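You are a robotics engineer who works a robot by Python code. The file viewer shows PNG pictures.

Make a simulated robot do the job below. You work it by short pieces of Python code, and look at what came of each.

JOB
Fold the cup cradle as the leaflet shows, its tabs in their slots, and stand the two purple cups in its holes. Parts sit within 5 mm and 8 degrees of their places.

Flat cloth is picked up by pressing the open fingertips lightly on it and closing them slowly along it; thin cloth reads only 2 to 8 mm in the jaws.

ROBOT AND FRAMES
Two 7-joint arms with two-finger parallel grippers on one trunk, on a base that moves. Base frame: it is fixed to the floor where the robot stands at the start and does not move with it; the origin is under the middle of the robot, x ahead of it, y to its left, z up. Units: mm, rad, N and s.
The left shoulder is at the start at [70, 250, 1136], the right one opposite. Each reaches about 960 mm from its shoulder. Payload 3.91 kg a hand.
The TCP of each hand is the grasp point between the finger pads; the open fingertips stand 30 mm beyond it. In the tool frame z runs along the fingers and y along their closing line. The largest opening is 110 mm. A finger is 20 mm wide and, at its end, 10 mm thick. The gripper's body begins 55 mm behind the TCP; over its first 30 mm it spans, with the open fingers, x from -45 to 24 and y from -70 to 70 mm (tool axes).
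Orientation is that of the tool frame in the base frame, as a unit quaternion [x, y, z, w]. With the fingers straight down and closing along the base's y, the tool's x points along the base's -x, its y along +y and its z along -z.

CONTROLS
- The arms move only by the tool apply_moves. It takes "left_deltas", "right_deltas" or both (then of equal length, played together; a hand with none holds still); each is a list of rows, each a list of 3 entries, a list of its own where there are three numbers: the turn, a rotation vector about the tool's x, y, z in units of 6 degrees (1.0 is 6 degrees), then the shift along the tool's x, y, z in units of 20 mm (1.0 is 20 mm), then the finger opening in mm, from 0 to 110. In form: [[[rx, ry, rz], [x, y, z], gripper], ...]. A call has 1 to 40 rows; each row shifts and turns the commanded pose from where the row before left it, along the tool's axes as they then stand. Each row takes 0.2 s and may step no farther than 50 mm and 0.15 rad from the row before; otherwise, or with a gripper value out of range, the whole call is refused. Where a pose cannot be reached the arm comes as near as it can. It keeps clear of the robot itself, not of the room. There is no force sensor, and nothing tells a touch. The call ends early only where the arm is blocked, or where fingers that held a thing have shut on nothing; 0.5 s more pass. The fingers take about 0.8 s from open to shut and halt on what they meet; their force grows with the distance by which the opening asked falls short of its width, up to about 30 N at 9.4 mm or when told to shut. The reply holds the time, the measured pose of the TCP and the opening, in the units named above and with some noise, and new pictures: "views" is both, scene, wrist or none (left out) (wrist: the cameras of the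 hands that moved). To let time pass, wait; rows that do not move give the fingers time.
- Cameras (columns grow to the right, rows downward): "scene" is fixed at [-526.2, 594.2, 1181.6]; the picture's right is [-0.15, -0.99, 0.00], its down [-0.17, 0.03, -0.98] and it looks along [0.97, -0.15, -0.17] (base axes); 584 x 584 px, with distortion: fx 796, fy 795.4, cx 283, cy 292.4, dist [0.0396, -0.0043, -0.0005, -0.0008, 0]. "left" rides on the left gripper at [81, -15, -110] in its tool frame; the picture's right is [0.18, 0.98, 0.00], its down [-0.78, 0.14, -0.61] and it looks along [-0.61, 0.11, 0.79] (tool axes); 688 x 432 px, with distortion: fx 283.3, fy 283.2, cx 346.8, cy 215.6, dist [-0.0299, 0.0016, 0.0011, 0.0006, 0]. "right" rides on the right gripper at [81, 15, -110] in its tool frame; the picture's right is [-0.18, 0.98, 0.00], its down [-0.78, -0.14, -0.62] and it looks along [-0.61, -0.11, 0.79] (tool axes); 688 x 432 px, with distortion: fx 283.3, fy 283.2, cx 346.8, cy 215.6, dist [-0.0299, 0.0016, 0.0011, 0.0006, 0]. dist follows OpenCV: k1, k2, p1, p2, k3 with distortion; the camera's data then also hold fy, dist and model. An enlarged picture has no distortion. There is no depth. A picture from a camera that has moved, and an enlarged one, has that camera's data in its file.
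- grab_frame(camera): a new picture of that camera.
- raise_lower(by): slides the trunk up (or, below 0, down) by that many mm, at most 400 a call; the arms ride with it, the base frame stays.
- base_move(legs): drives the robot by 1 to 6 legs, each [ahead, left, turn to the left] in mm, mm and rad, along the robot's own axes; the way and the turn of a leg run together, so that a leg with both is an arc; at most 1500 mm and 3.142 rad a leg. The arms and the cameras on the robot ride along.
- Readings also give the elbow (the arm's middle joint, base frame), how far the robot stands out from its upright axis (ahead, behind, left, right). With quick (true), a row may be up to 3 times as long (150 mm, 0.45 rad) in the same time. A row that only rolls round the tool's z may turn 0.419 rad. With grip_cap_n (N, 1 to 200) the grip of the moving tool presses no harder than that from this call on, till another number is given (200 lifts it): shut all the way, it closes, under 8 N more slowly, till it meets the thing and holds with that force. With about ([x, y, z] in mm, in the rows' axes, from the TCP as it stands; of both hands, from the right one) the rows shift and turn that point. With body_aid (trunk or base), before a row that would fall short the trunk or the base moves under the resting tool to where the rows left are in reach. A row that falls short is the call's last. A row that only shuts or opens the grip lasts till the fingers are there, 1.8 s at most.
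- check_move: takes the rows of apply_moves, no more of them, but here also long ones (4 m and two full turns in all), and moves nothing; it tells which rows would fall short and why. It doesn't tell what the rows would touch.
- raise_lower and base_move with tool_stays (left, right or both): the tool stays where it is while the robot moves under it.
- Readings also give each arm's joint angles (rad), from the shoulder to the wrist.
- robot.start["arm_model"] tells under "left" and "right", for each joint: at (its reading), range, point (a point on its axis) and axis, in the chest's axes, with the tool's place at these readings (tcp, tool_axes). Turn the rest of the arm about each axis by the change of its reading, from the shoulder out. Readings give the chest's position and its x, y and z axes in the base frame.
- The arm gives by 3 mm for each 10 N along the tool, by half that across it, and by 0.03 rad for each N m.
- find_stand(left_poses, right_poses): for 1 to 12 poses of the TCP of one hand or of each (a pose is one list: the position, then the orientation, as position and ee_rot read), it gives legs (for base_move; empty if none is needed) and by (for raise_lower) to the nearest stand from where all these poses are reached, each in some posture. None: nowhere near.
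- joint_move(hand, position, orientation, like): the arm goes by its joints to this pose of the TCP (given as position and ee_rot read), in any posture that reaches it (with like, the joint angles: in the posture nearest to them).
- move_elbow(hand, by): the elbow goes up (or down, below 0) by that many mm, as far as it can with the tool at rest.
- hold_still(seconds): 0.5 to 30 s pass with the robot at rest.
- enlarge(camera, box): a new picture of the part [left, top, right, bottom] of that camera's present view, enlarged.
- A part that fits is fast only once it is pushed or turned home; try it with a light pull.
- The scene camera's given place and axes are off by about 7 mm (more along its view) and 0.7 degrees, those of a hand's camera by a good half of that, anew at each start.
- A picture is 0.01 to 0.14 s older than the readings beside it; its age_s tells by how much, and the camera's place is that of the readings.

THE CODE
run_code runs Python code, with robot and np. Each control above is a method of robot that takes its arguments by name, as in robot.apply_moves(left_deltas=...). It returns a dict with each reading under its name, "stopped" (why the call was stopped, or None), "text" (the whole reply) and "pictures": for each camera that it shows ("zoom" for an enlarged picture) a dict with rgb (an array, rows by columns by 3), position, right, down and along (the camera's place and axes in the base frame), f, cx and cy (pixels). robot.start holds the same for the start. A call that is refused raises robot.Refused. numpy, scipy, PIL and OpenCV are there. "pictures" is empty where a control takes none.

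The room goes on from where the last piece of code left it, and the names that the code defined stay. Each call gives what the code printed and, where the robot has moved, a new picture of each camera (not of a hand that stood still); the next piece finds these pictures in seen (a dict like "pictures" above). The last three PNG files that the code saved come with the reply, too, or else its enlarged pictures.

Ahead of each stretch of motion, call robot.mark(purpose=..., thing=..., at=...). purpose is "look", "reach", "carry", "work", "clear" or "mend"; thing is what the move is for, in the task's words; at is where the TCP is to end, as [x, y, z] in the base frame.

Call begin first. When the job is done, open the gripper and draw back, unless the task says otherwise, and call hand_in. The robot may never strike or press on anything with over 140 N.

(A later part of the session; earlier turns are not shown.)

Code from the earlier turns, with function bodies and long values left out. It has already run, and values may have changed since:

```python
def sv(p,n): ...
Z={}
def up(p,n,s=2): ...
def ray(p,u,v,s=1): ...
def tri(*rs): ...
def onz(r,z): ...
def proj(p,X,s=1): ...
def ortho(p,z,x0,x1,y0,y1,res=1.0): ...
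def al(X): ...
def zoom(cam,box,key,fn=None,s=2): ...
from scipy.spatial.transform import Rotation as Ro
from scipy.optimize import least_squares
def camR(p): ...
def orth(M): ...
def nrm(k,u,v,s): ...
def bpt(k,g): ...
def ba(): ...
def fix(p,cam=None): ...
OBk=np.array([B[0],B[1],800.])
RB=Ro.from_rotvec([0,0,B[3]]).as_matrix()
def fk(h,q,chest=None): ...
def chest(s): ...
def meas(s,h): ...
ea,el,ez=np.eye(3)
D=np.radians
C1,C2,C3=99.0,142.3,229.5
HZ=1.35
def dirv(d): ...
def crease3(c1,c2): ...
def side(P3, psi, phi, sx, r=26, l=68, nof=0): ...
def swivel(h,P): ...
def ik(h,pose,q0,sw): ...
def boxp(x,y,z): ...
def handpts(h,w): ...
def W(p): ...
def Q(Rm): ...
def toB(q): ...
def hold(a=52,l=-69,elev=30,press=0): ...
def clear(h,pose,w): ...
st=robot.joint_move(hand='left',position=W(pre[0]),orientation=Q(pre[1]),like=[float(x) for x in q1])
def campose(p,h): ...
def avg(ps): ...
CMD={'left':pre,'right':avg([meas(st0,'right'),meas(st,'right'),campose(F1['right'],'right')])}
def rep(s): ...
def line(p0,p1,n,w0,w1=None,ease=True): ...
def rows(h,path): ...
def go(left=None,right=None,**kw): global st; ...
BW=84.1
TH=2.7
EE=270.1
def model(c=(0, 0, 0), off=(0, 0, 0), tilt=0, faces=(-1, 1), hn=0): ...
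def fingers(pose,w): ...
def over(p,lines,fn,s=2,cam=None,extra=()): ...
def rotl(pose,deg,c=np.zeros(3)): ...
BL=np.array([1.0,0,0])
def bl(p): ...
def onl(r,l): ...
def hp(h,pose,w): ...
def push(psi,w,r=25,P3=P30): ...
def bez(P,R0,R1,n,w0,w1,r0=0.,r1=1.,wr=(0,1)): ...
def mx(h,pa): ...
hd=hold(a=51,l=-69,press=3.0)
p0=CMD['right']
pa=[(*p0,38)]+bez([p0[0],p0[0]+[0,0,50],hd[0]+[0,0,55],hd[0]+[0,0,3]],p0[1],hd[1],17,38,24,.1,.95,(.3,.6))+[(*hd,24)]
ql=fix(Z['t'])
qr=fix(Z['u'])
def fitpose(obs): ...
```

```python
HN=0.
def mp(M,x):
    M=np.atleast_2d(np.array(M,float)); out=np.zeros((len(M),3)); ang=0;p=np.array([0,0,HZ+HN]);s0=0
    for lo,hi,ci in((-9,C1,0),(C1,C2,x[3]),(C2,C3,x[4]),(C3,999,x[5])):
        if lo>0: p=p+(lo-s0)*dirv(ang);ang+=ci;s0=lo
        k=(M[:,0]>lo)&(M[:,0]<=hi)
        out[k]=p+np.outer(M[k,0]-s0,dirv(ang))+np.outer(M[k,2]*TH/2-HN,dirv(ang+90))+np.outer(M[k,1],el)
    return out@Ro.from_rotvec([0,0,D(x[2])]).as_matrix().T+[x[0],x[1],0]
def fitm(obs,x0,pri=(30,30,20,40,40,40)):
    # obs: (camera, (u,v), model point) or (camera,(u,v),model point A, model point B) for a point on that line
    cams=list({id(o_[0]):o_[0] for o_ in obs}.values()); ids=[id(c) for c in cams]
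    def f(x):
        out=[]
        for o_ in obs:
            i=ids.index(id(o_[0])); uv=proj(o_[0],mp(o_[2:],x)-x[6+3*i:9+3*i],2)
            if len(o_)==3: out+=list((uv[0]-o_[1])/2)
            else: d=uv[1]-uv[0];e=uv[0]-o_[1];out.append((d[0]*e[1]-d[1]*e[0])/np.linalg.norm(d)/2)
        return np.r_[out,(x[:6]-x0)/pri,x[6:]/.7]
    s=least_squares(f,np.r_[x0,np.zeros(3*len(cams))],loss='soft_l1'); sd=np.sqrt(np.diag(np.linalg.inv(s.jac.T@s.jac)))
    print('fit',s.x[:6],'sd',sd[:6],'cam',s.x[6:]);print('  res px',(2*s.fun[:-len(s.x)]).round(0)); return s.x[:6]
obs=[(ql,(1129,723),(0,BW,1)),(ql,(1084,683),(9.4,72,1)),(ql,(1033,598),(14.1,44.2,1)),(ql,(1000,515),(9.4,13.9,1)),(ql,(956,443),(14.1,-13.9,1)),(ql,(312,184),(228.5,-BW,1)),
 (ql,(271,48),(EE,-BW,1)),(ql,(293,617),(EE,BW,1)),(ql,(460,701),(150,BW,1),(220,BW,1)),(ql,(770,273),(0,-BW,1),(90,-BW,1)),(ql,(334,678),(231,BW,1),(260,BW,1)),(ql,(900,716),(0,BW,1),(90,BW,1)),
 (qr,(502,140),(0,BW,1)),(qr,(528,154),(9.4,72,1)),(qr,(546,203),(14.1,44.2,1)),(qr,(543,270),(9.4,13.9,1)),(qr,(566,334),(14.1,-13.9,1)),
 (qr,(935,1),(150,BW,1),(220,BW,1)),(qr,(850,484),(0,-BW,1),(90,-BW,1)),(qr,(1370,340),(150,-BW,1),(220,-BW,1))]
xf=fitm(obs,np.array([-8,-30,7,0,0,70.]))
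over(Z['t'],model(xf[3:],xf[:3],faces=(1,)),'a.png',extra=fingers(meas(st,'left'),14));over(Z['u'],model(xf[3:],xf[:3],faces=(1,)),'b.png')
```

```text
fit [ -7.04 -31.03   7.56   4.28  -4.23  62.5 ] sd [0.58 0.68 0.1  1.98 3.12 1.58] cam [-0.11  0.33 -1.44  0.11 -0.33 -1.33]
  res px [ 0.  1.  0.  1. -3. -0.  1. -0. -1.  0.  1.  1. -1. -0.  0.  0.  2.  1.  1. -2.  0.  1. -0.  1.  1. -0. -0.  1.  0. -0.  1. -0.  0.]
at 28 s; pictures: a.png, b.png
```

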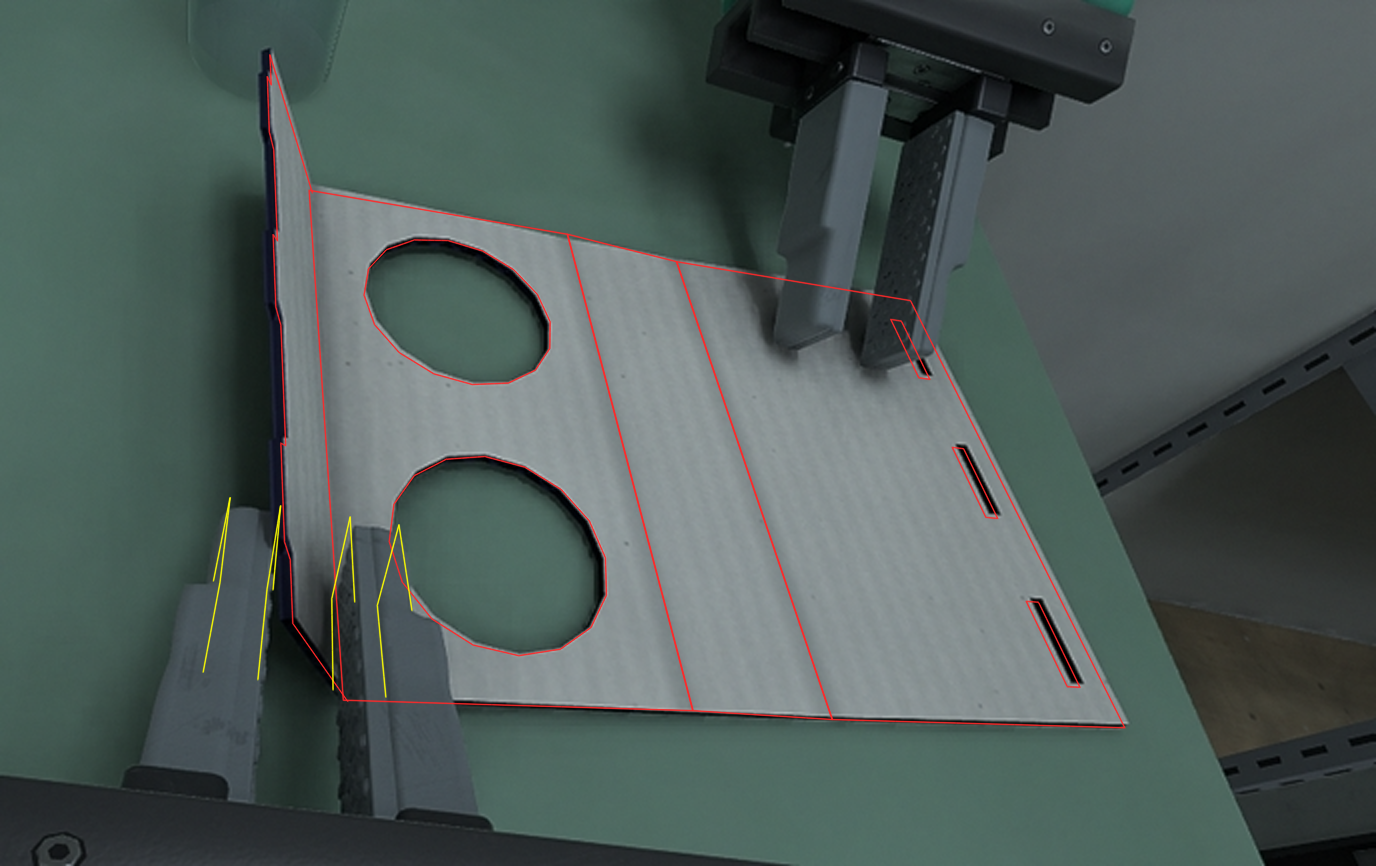

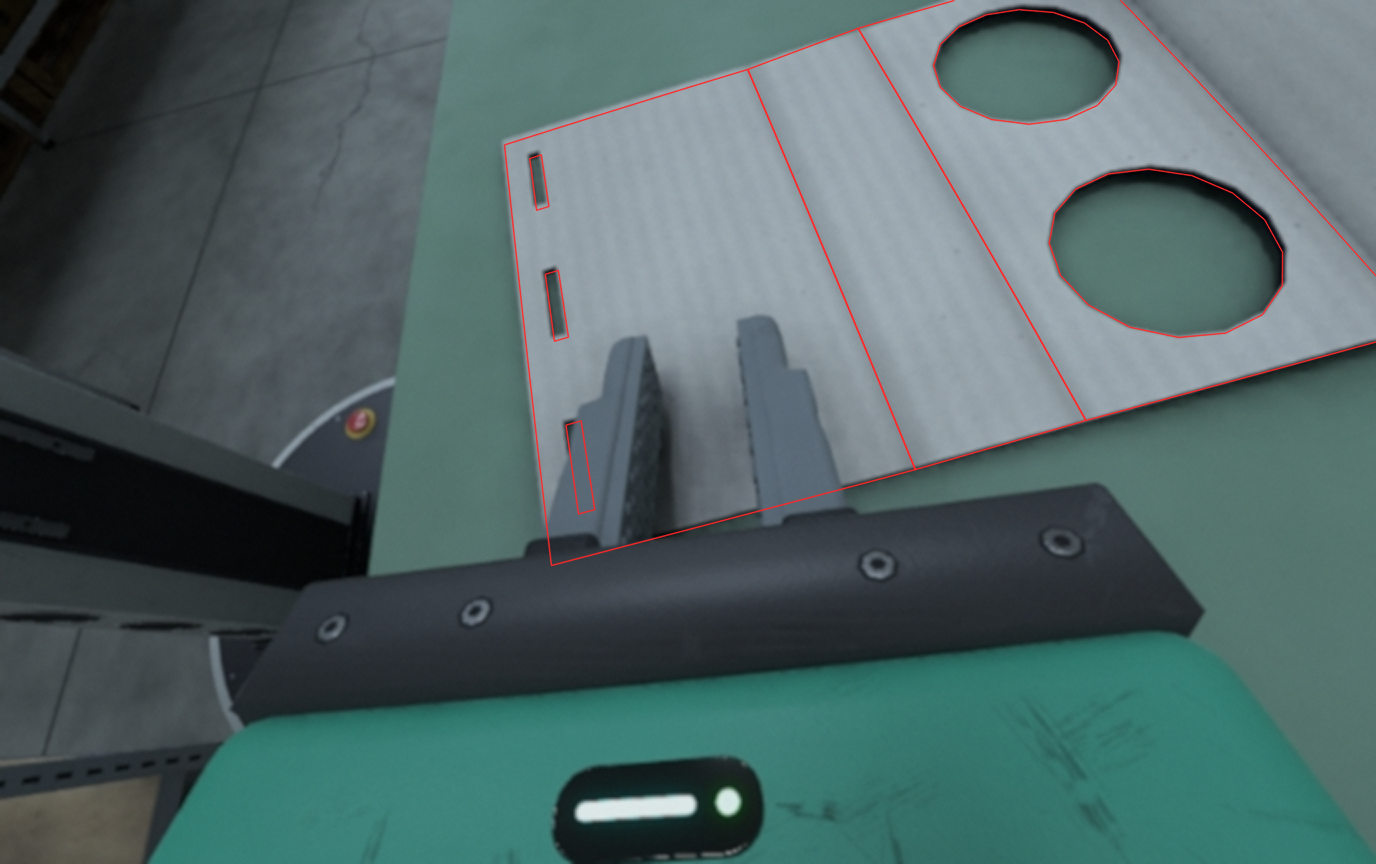

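```python
FR0=(RB.copy(),OBk.copy())
def reframe(da,dl,yaw,dz=0):
    global RB,OBk
    Rz=Ro.from_rotvec([0,0,D(yaw)]).as_matrix();t=np.array([da,dl,dz]);OBk=OBk+RB@t;RB=RB@Rz
    for h in CMD: CMD[h]=(Rz.T@(CMD[h][0]-t),Rz.T@CMD[h][1])
reframe(xf[0],xf[1],xf[2],0.8)
P3=np.array([229.4,0,3.8])
g1=bl(side(P3,72,-26,-1,r=19.5,l=66.5)); g1=(g1[0]-[0,0,.8],g1[1])
pl=line(CMD['left'],g1,5,14)+[(*g1,0)]
for p in pl: print(p[0],clear('left',p,p[2]))
robot.mark(purpose='reach',thing='cup cradle',at=W(g1[0]))
go(pl,grip_cap_n=25)
p0=CMD['right']; p1=p0[0]+[0,-24,0.3]
pr=[(p0[0]+[0,0,5],p0[1],24),(p0[0]+[0,-2,9],p0[1],24),(p0[0]+[0,-12,11],p0[1],24),(p1+[0,2,9],p0[1],24),(p1+[0,0,5],p0[1],24),(p1,p0[1],24)]
robot.mark(purpose='mend',thing='cup cradle',at=W(p1))
go(right=pr)
def look(c,lb=(280,0,688,290),off=(0,0,0),rb=None,faces=(1,)):
    global ql,qr
    zoom('left',lb,'t','a.png'); over(Z['t'],model(c,off,faces=faces,hn=HN),'a.png')
    if rb: zoom('right',rb,'u','b.png')
    else: Z['u']=robot.grab_frame(camera='right')['pictures']['right'];Z['u']['cam']='right'
    over(Z['u'],model(c,off,faces=faces,hn=HN),'b.png'); ql=fix(Z['t']);qr=fix(Z['u'])
    print('cam poses',campose(Z['t'],'left')[0],campose(Z['u'],'right')[0])
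look((1,0,71))
```

```text
[245.16  89.18  37.06] tip 13.5 body 19.0 leaf 59 l 121..307
[243.93  90.31  36.27] tip 11.9 body 17.1 leaf 60 l 124..308
[242.56  91.56  35.39] tip 10.2 body 15.3 leaf 61 l 127..308
[241.33  92.7   34.59] tip 8.7 body 13.8 leaf 62 l 130..309
[240.49  93.46  34.05] tip 7.7 body 13.0 leaf 63 l 132..309
[240.49  93.46  34.05] tip 9.9 body 13.0 leaf 63 l 132..309
left pos [237.9  91.7  34. ] err [-2.5 -1.8 -0.1] rot err [-0.01  0.32  0.12] w 1.6 q [ 0.87  0.54 -0.99  1.37  2.01 -1.02  2.24] elbow [-14. 509. 119.]
right pos [ 48.5 -65.9  24.1] err [-1.3  0.2  1.5] rot err [ 1.07 -0.47 -0.26] w 22.5 q [ 0.67  0.95 -1.05  1.96 -1.23  0.78 -1.09] elbow [-255. -474.  148.]
t 30.9 chest [-409.1  115.5  335.2]
left pos [240.   93.6  34.2] err [-0.5  0.1  0.1] rot err [0.08 0.29 0.28] w 1.6 q [ 0.87  0.54 -0.99  1.37  2.   -1.02  2.24] elbow [-12. 510. 117.]
right pos [ 47.7 -91.7  24.4] err [-2.1 -1.6  1.5] rot err [ 0.9 -0.4 -0.2] w 22.6 q [ 0.65  0.99 -1.02  1.94 -1.17  0.81 -1.16] elbow [-268. -485.  157.]
t 32.4 chest [-408.8  115.7  335.6]
cam poses [240.07  92.54  36.71] [ 47.85 -91.04  25.04]
at 32 s; pictures: scene, right, left, a.png, b.png
```

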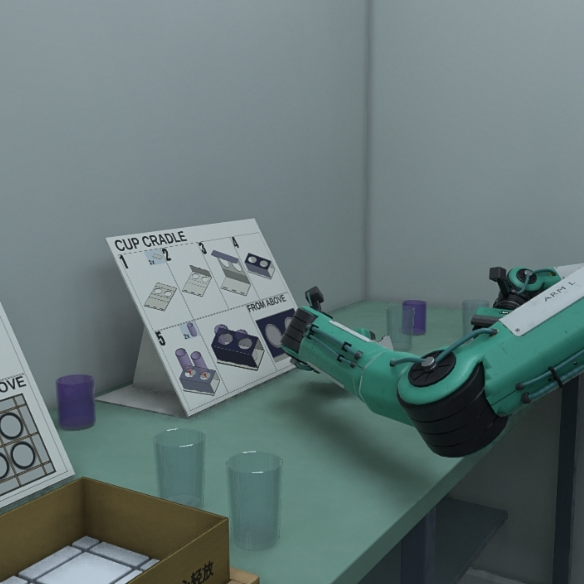

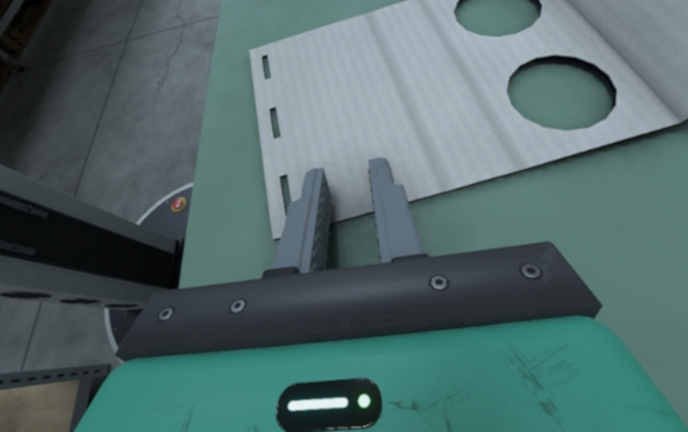

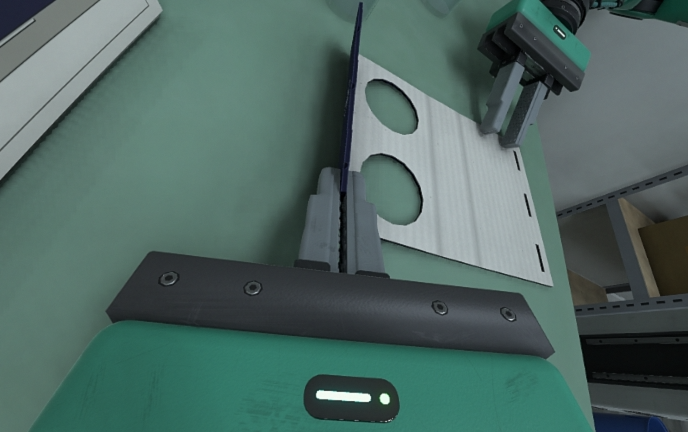

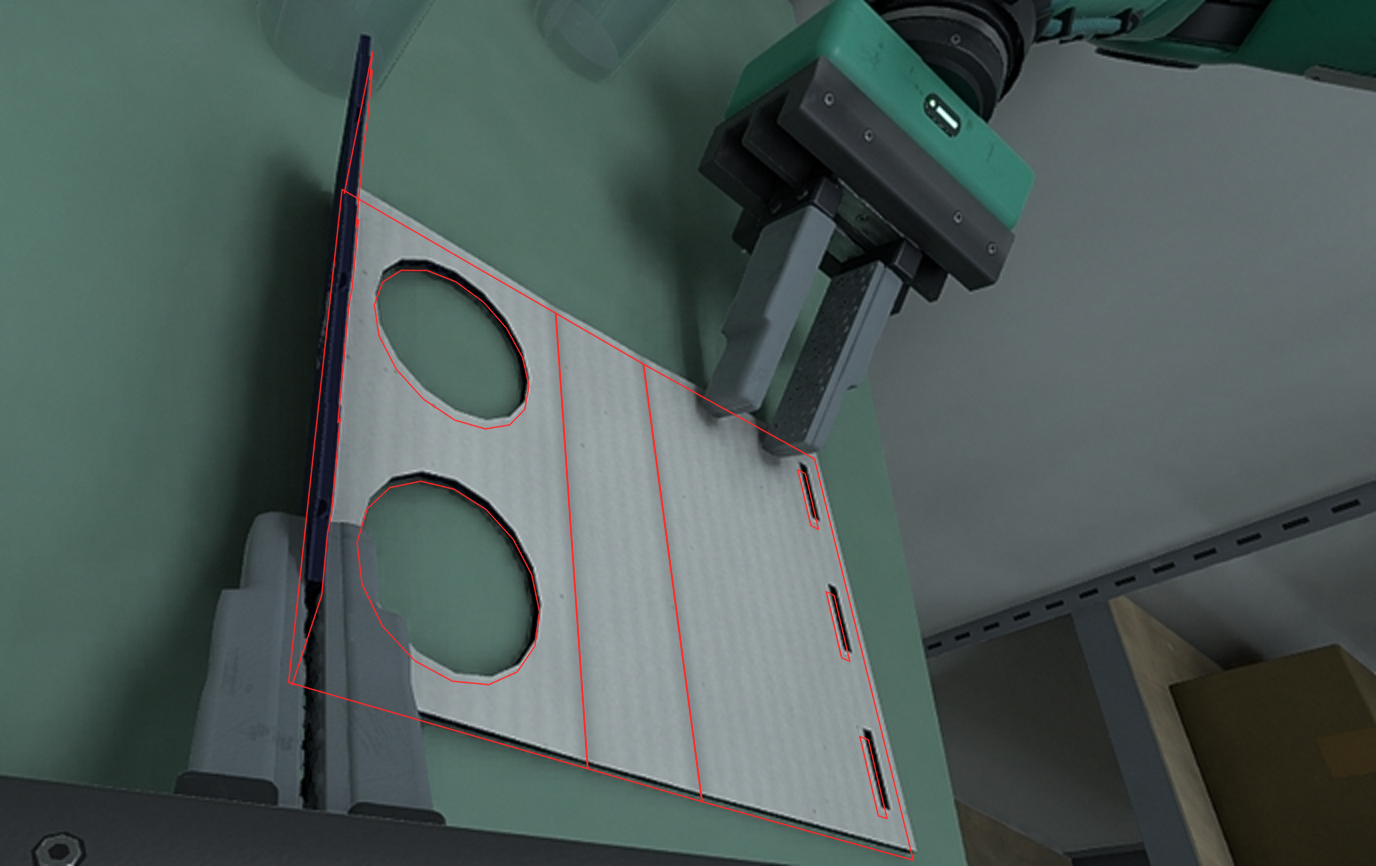

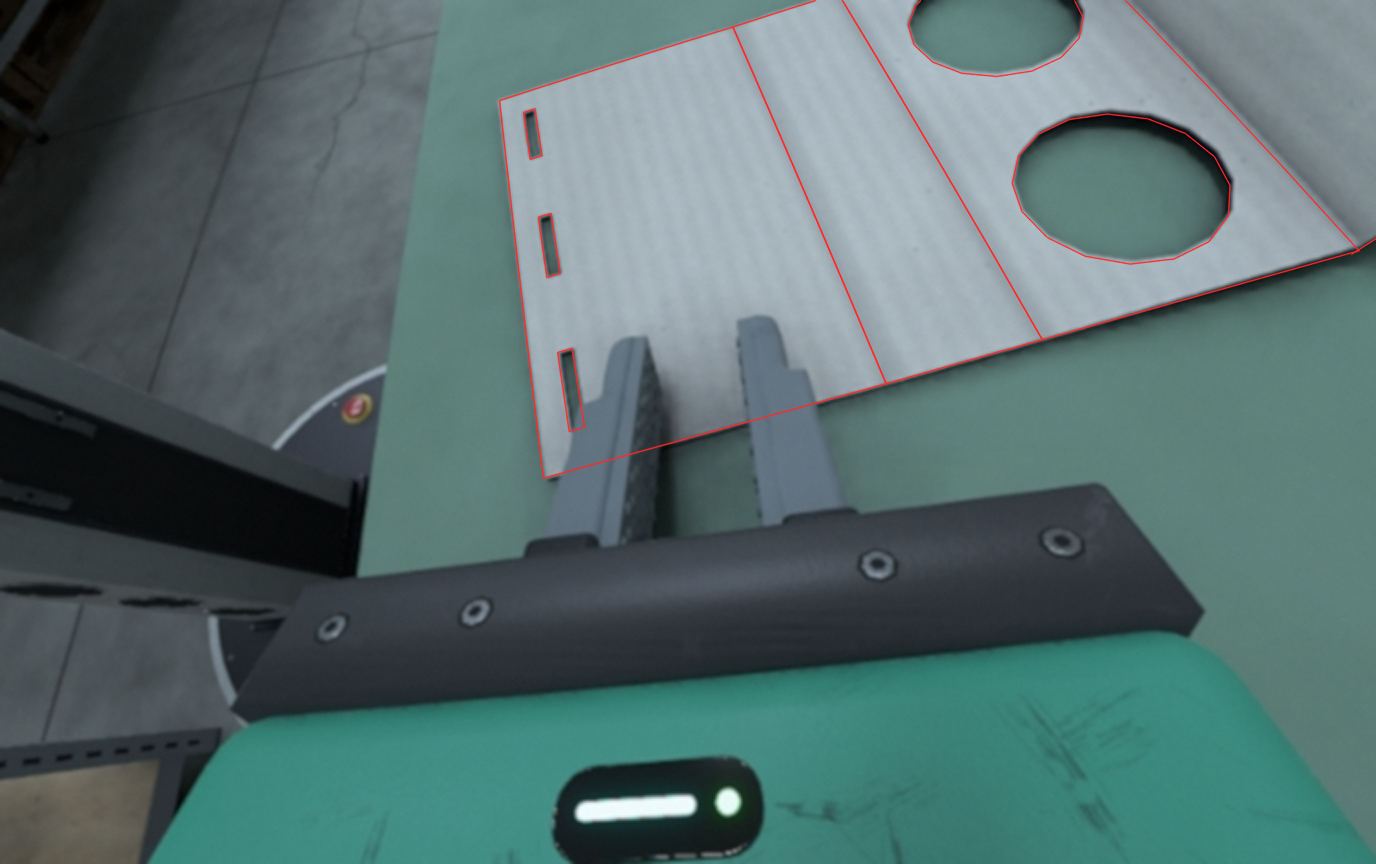

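```python
GR=dict(phi=-26,r=19.5,l=66.5)
def cfg(c1,c2,c3,w=0,d=(0,0,0)):
    p=side(crease3(c1,c2),c1+c2+c3,GR['phi'],-1,r=GR['r'],l=GR['l']); return (p[0]+BL+d,p[1],w)
BL=np.array([1.0,0,-0.8])
def cpath(keys,n,ease=.5):
    K=np.array(keys,float); dd=np.diff(K,axis=0); s=np.r_[0,np.cumsum(np.sqrt(dd.sum(1)**2+.3*(dd**2).sum(1)))];s/=s[-1]
    from scipy.interpolate import PchipInterpolator
    u=np.arange(1,n+1)/n; return PchipInterpolator(s,K)((1-ease)*u+ease*(3*u*u-2*u**3))
cs=cpath([(1,0,71),(8,13,69),(25,22,63),(60,24,55),(120,22,46)],22,.4)
pl=[cfg(*c) for c in cs]; print(mx('left',pl))
CH=chest(st); q=np.array(st['left_joint angles']); sw=swivel('left',fk('left',q)[2]); print(sw)
def old(p): return FR0[0].T@(RB@p+OBk-FR0[1])
for c,p in list(zip(cs,pl))[1::2]:
    q,e=ik('left',p,q,sw); P=fk('left',q)[2]; print(c.round(),clear('left',p,3),q,old(P[3]).round(),old(P[5]).round())
print(robot.check_move(left_deltas=rows('left',pl))['text'])
```

```text
(np.float64(0.113), np.float64(19.8))
-28.44309830249459
[ 3.  6. 70.] tip 26.3 body 30.9 leaf 78 l 132..309 [ 0.86  0.57 -0.98  1.45  1.94 -0.96  2.19] [-94. 483. 121.] [205. 264. 133.]
[ 8. 13. 69.] tip 48.2 body 54.0 leaf 101 l 132..309 [ 0.85  0.61 -0.97  1.57  1.84 -0.89  2.17] [-103.  497.  123.] [181. 260. 154.]
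[16. 19. 66.] tip 71.5 body 75.9 leaf 136 l 132..309 [ 0.82  0.66 -0.94  1.72  1.7  -0.8   2.17] [-116.  512.  125.] [146. 256. 178.]
[28. 22. 62.] tip 93.7 body 96.5 leaf 178 l 132..309 [ 0.79  0.7  -0.92  1.87  1.53 -0.72  2.19] [-131.  527.  124.] [106. 251. 196.]
[43. 24. 59.] tip 111.8 body 106.1 leaf 223 l 132..309 [ 0.74  0.74 -0.91  2.03  1.3  -0.65  2.23] [-149.  539.  120.] [ 58. 244. 206.]
[58. 24. 55.] tip 122.4 body 105.5 leaf 262 l 132..309 [ 0.66  0.78 -0.91  2.17  1.02 -0.58  2.27] [-171.  550.  112.] [  7. 237. 203.]
[73. 24. 53.] tip 123.9 body 97.2 leaf 295 l 132..309 [ 0.58  0.8  -0.93  2.28  0.71 -0.51  2.32] [-195.  556.  102.] [-40. 231. 188.]
[87. 24. 50.] tip 117.8 body 82.8 leaf 319 l 132..309 [ 0.49  0.82 -0.97  2.35  0.36 -0.43  2.39] [-220.  561.   92.] [-80. 226. 164.]
[100.  23.  48.] tip 106.3 body 64.8 leaf 336 l 132..309 [ 0.41  0.84 -1.04  2.37 -0.05 -0.35  2.52] [-242.  565.   84.] [-111.  222.  134.]
[111.  23.  47.] tip 91.9 body 45.6 leaf 345 l 132..309 [ 0.35  0.84 -1.1   2.35 -0.54 -0.29  2.76] [-259.  567.   78.] [-133.  219.  103.]
[120.  22.  46.] tip 74.6 body 21.6 leaf 343 l 132..309 [ 0.31  0.84 -1.15  2.32 -1.01 -0.27  3.05] [-269.  567.   74.] [-146.  217.   76.]
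every row is in reach
at 32 s; pictures: scene
```

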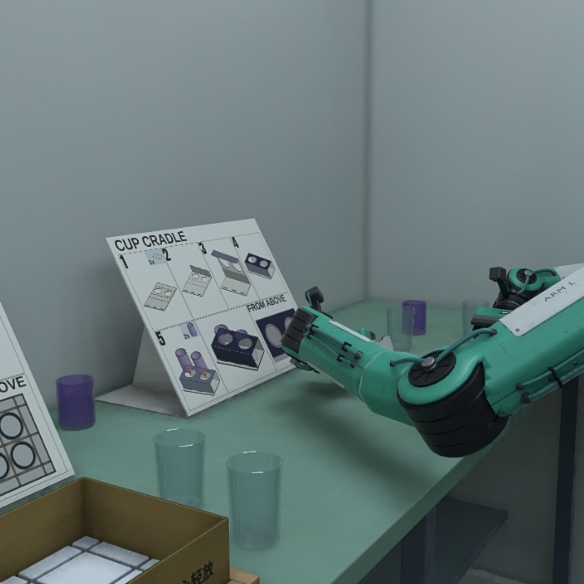

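```python
def cfgp(c1,c2,c3,phi,w=0,d=(0,0,0),rc=23.9,lc=75.5):
    p=side(crease3(c1,c2),c1+c2+c3,phi,-1,r=rc+10*np.sin(D(phi)),l=lc-10*np.cos(D(phi))); return (p[0]+BL+d,p[1],w)
csA=cpath([(1,0,71),(8,13,69),(25,22,65),(45,25,63)],10,.5)
csB=[(45+52*s,25+2*s,63,-26+61*s) for s in [.6*u+.4*(3*u*u-2*u**3) for u in np.arange(1,17)/16]]
q=np.array(st['left_joint angles'])
for c in [(*c,-26) for c in csA[1::2]]+csB[1::2]+[(110,30,65,35),(120,32,65,35),(105,55,75,35),(90,80,88,35),(90,90,90,35)]:
    p=cfgp(*c);q,e=ik('left',p,q,sw); P=fk('left',q)[2]; print(np.round(c),clear('left',p,3),q,old(P[3]).round(),old(P[5]).round())
pl=[cfgp(*c,-26) for c in csA]; print(mx('left',pl))
robot.mark(purpose='work',thing='cup cradle',at=W(pl[-1][0]))
go(pl)
look((45,25,63),(200,0,688,310))
```

```text
[  4.   8.  70. -26.] tip 29.9 body 34.7 leaf 82 l 132..309 [ 0.86  0.58 -0.98  1.47  1.93 -0.95  2.19] [-95. 485. 121.] [201. 263. 137.]
[ 11.  16.  68. -26.] tip 57.9 body 63.1 leaf 115 l 132..309 [ 0.84  0.63 -0.96  1.63  1.78 -0.85  2.16] [-109.  504.  124.] [166. 259. 165.]
[ 24.  22.  65. -26.] tip 85.7 body 88.8 leaf 164 l 132..309 [ 0.8   0.69 -0.93  1.83  1.57 -0.73  2.16] [-127.  523.  124.] [117. 252. 189.]
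[ 36.  24.  64. -26.] tip 103.9 body 99.1 leaf 209 l 132..309 [ 0.75  0.73 -0.91  1.98  1.35 -0.65  2.18] [-145.  536.  119.] [ 71. 246. 199.]
[ 45.  25.  63. -26.] tip 113.0 body 100.0 leaf 233 l 132..309 [ 0.7   0.76 -0.91  2.08  1.17 -0.59  2.2 ] [-160.  543.  115.] [ 39. 242. 199.]
[ 50.  25.  63. -20.] tip 116.7 body 93.9 leaf 241 l 137..314 [ 0.65  0.77 -0.89  2.07  1.34 -0.5   1.94] [-172.  547.  108.] [ 35. 249. 183.]
[ 56.  25.  63. -13.] tip 120.3 body 86.4 leaf 247 l 143..318 [ 0.61  0.78 -0.88  2.05  1.67 -0.43  1.48] [-184.  549.  101.] [ 35. 257. 165.]
[63. 26. 63. -5.] tip 122.4 body 78.9 leaf 253 l 148..318 [ 0.58  0.77 -0.87  2.01  2.08 -0.48  0.94] [-191.  548.   95.] [ 40. 263. 146.]
[71. 26. 63.  4.] tip 121.5 body 71.2 leaf 244 l 147..318 [ 0.58  0.76 -0.88  1.96  2.34 -0.62  0.55] [-189.  544.   92.] [ 51. 264. 131.]
[79. 26. 63. 14.] tip 118.0 body 65.8 leaf 219 l 138..318 [ 0.6   0.73 -0.91  1.91  2.43 -0.78  0.32] [-180.  536.   91.] [ 66. 261. 123.]
[86. 27. 63. 22.] tip 113.4 body 64.1 leaf 201 l 128..313 [ 0.64  0.71 -0.93  1.86  2.45 -0.94  0.19] [-166.  528.   92.] [ 81. 253. 121.]
[92. 27. 63. 29.] tip 107.3 body 62.8 leaf 191 l 119..304 [ 0.68  0.68 -0.96  1.82  2.42 -1.07  0.1 ] [-152.  519.   95.] [ 93. 243. 124.]
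[97. 27. 63. 35.] tip 99.8 body 59.2 leaf 186 l 111..295 [ 0.71  0.66 -0.98  1.8   2.38 -1.16  0.06] [-141.  512.   98.] [101. 233. 128.]
[110  30  65  35] tip 70.9 body 45.4 leaf 225 l 111..295 [ 0.68  0.69 -0.98  1.92  2.15 -1.1  -0.06] [-155.  523.   97.] [ 65. 228. 139.]
[120  32  65  35] tip 47.0 body 33.1 leaf 253 l 111..295 [ 0.64  0.71 -0.98  2.    1.98 -1.04 -0.14] [-168.  530.   93.] [ 38. 225. 138.]
[105  55  75  35] tip 34.6 body 39.1 leaf 278 l 111..295 [ 0.64  0.73 -0.98  2.06  1.75 -1.   -0.23] [-170.  534.   96.] [ 22. 223. 152.]
[90 80 88 35] tip 19.6 body 29.4 leaf 275 l 111..295 [ 0.61  0.75 -0.99  2.14  1.42 -0.91 -0.34] [-180.  540.   94.] [ -6. 219. 154.]
[90 90 90 35] tip 6.0 body 13.2 leaf 273 l 111..295 [ 0.56  0.76 -1.01  2.18  1.21 -0.84 -0.4 ] [-193.  543.   88.] [-27. 216. 141.]
(np.float64(0.136), np.float64(20.3))
left pos [136.6  94.3 136.9] err [-1.6  0.8 -0.1] rot err [ 0.1  -0.04  0.81] w 1.6 q [ 0.77  0.79 -1.    2.1   1.1  -0.54  2.31] elbow [-64. 601. 135.]
right pos [ 48.  -91.6  24.3] err [-1.8 -1.5  1.4] rot err [ 0.89 -0.36 -0.05] w 22.5 q [ 0.65  0.99 -1.02  1.94 -1.16  0.81 -1.16] elbow [-269. -479.  153.]
t 34.8 chest [-409.4  117.   335.4]
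cam poses [136.77  93.33 138.31] [ 48.08 -91.    24.95]
at 35 s; pictures: scene, left, a.png, b.png
```

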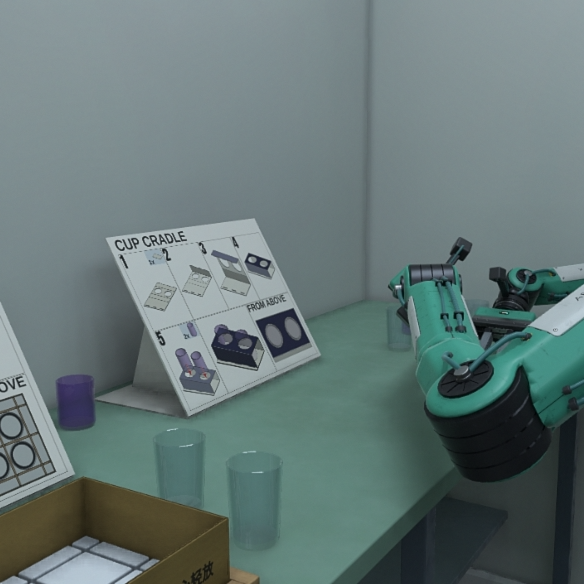

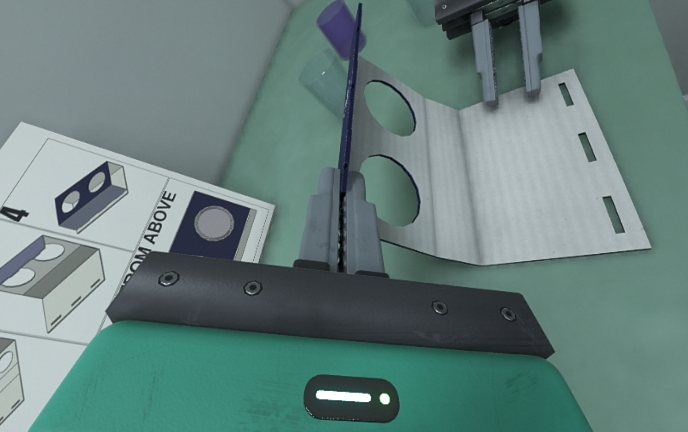

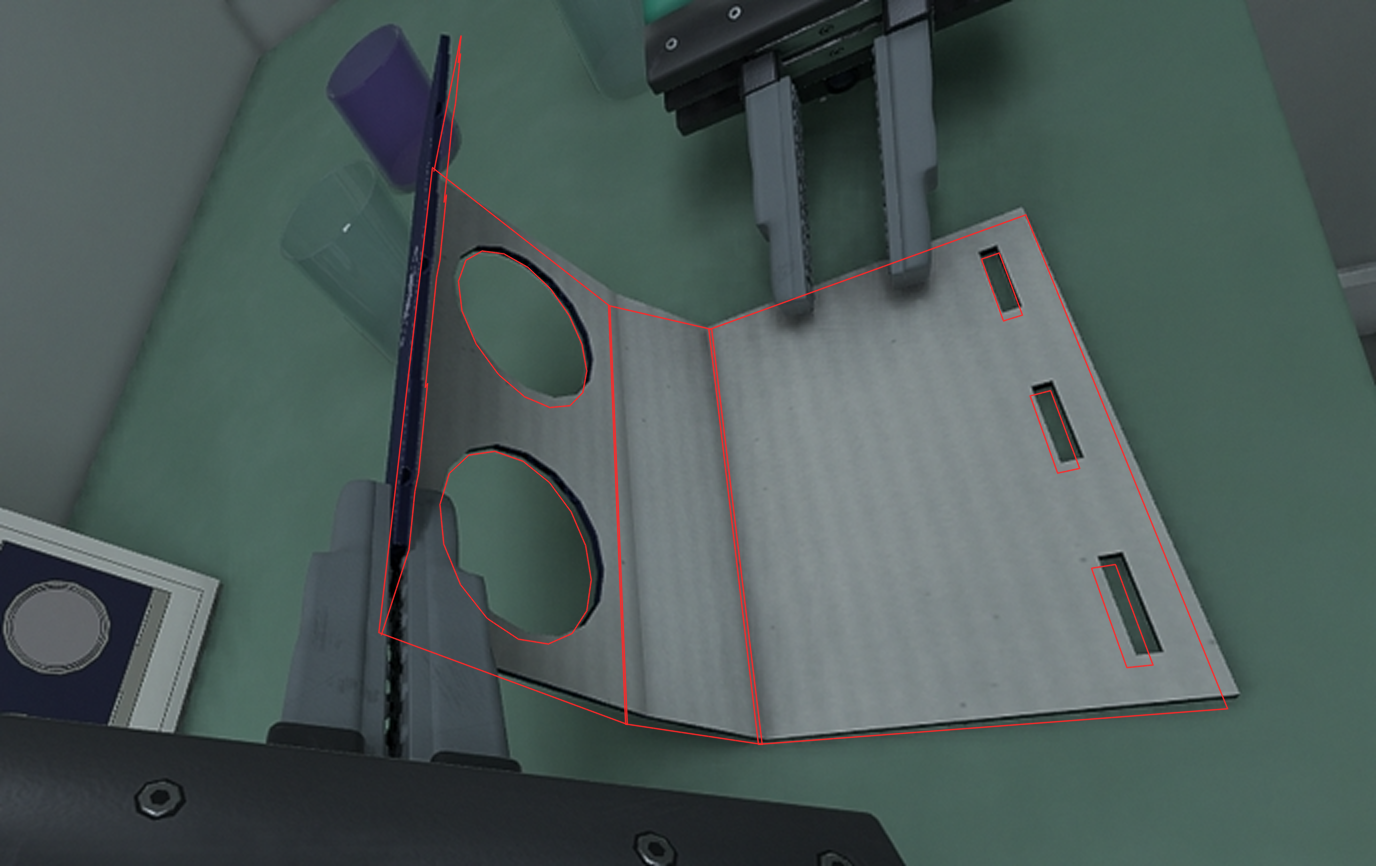

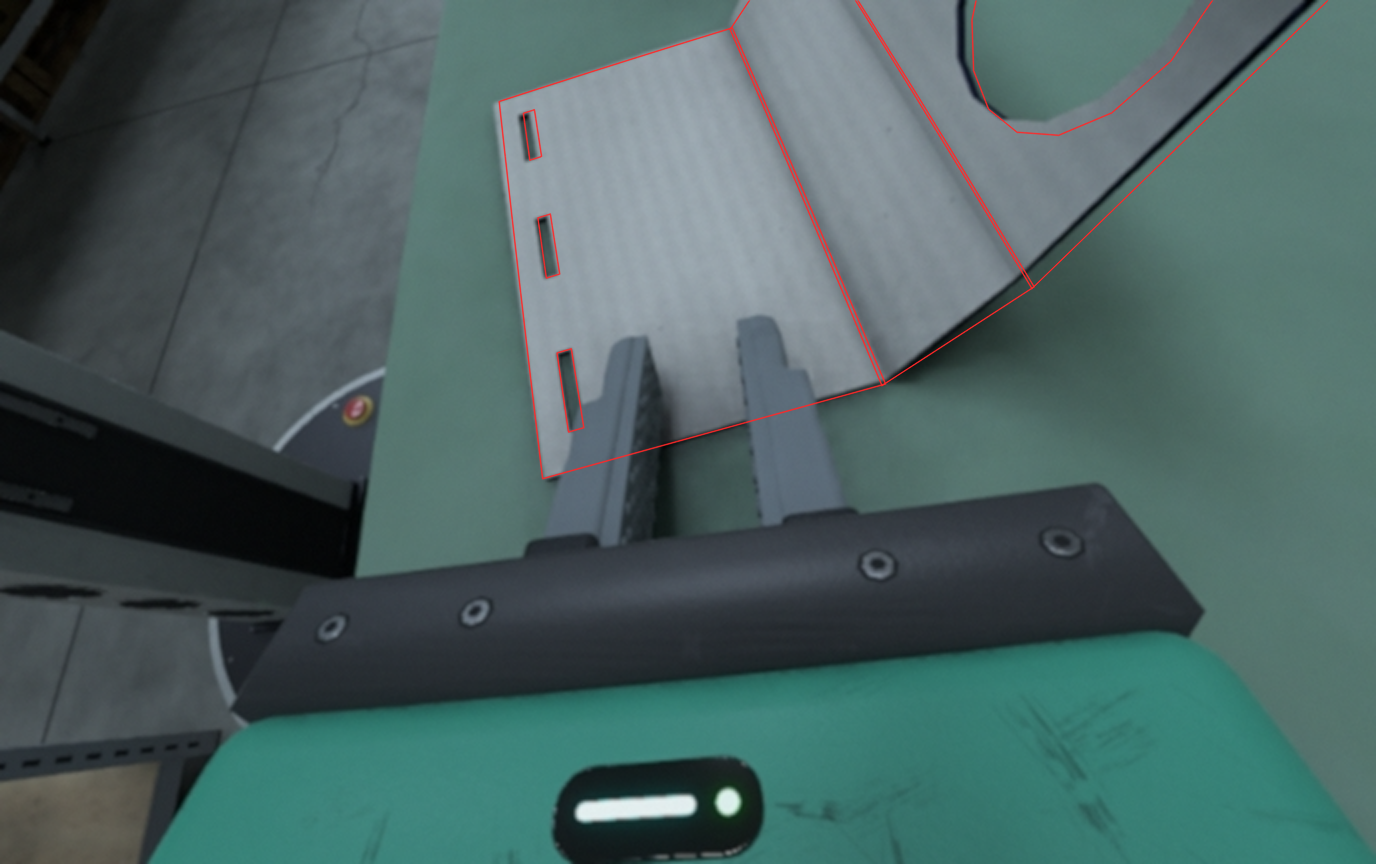

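```python
csB=[(45+52*s,25+4*min(1,4*s),63,-26+61*s) for s in [.6*u+.4*(3*u*u-2*u**3) for u in np.arange(1,17)/16]]
pl=[cfgp(*c) for c in csB[:7]]; print(mx('left',pl),csB[6])
robot.mark(purpose='work',thing='cup cradle',at=W(cfgp(*csB[-1])[0]))
go(pl,grip_cap_n=4)
look(csB[6][:3],(200,0,688,310))
```

```text
(np.float64(0.103), np.float64(8.7)) (np.float64(67.11015625), 29, 63, np.float64(-0.06308593749999858))
left pos [ 84.6  95.5 137. ] err [-0.7 -0.   1.3] rot err [-0.23  0.12  0.17] w 3.1 q [ 0.49  0.72 -0.78  2.02  2.11 -0.58  0.76] elbow [-121.  590.   70.]
right pos [ 47.9 -91.8  24.3] err [-1.9 -1.7  1.4] rot err [ 0.87 -0.27  0.  ] w 22.6 q [ 0.65  0.99 -1.02  1.94 -1.16  0.81 -1.16] elbow [-268. -481.  154.]
t 36.6 chest [-409.7  116.9  335.4]
cam poses [ 82.7   95.17 138.19] [ 48.8  -91.66  24.86]
at 37 s; pictures: scene, left, a.png, b.png
```

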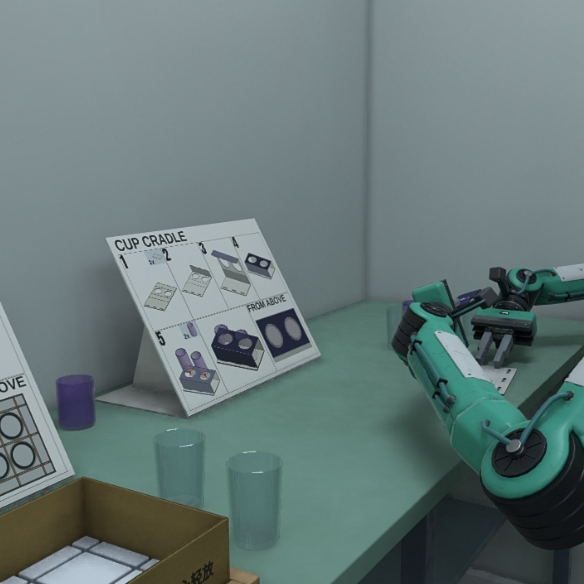

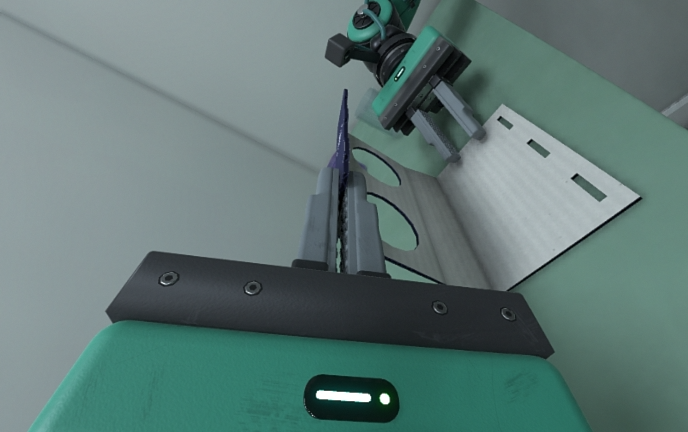

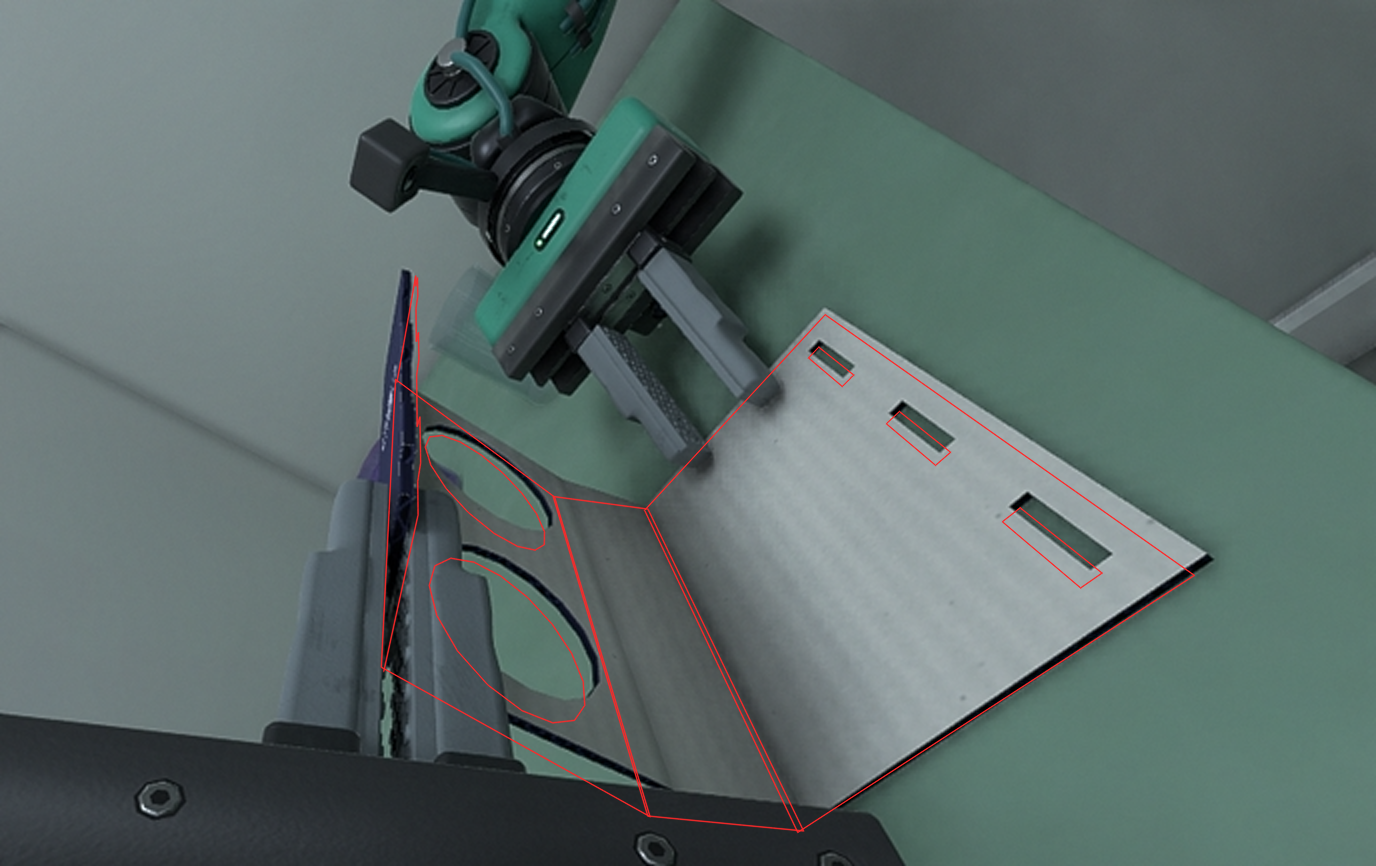

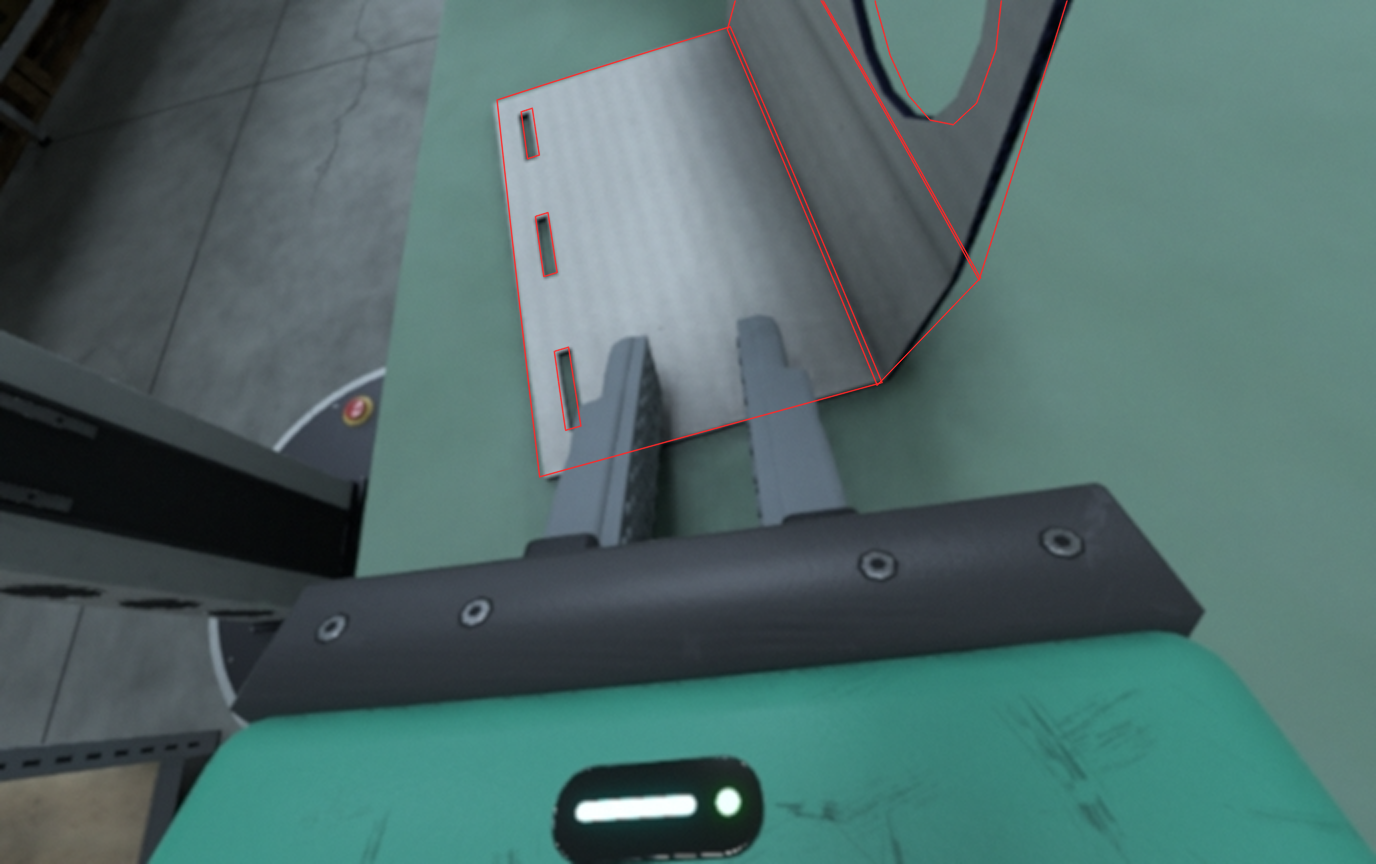

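```python
pl=[cfgp(c[0]-2*(i+1)/9,c[1]+3*(i+1)/9,*c[2:]) for i,c in enumerate(csB[7:])]; print(mx('left',pl))
go(pl)
look((95,32,63),(200,0,688,310))
print(old(RB.T@(np.array(st['left_elbow'])-OBk)))
```

```text
(np.float64(0.106), np.float64(7.9))
left pos [ 29.8  91.3 115.4] err [-1.7 -0.6  4.2] rot err [-0.38 -0.04  0.17] w 3.0 q [ 0.57  0.57 -0.78  1.83  2.2  -1.26  0.15] elbow [-85. 533.  54.]
right pos [ 47.8 -91.5  24.3] err [-2.  -1.4  1.4] rot err [ 0.89 -0.36 -0.05] w 22.6 q [ 0.65  0.99 -1.02  1.94 -1.16  0.81 -1.16] elbow [-268. -481.  154.]
t 38.8 chest [-410.   117.1  335.6]
cam poses [ 30.38  91.3  113.28] [ 48.67 -91.35  24.82]
[-161.4   485.98   54.8 ]
at 39 s; pictures: scene, left, a.png, b.png
```

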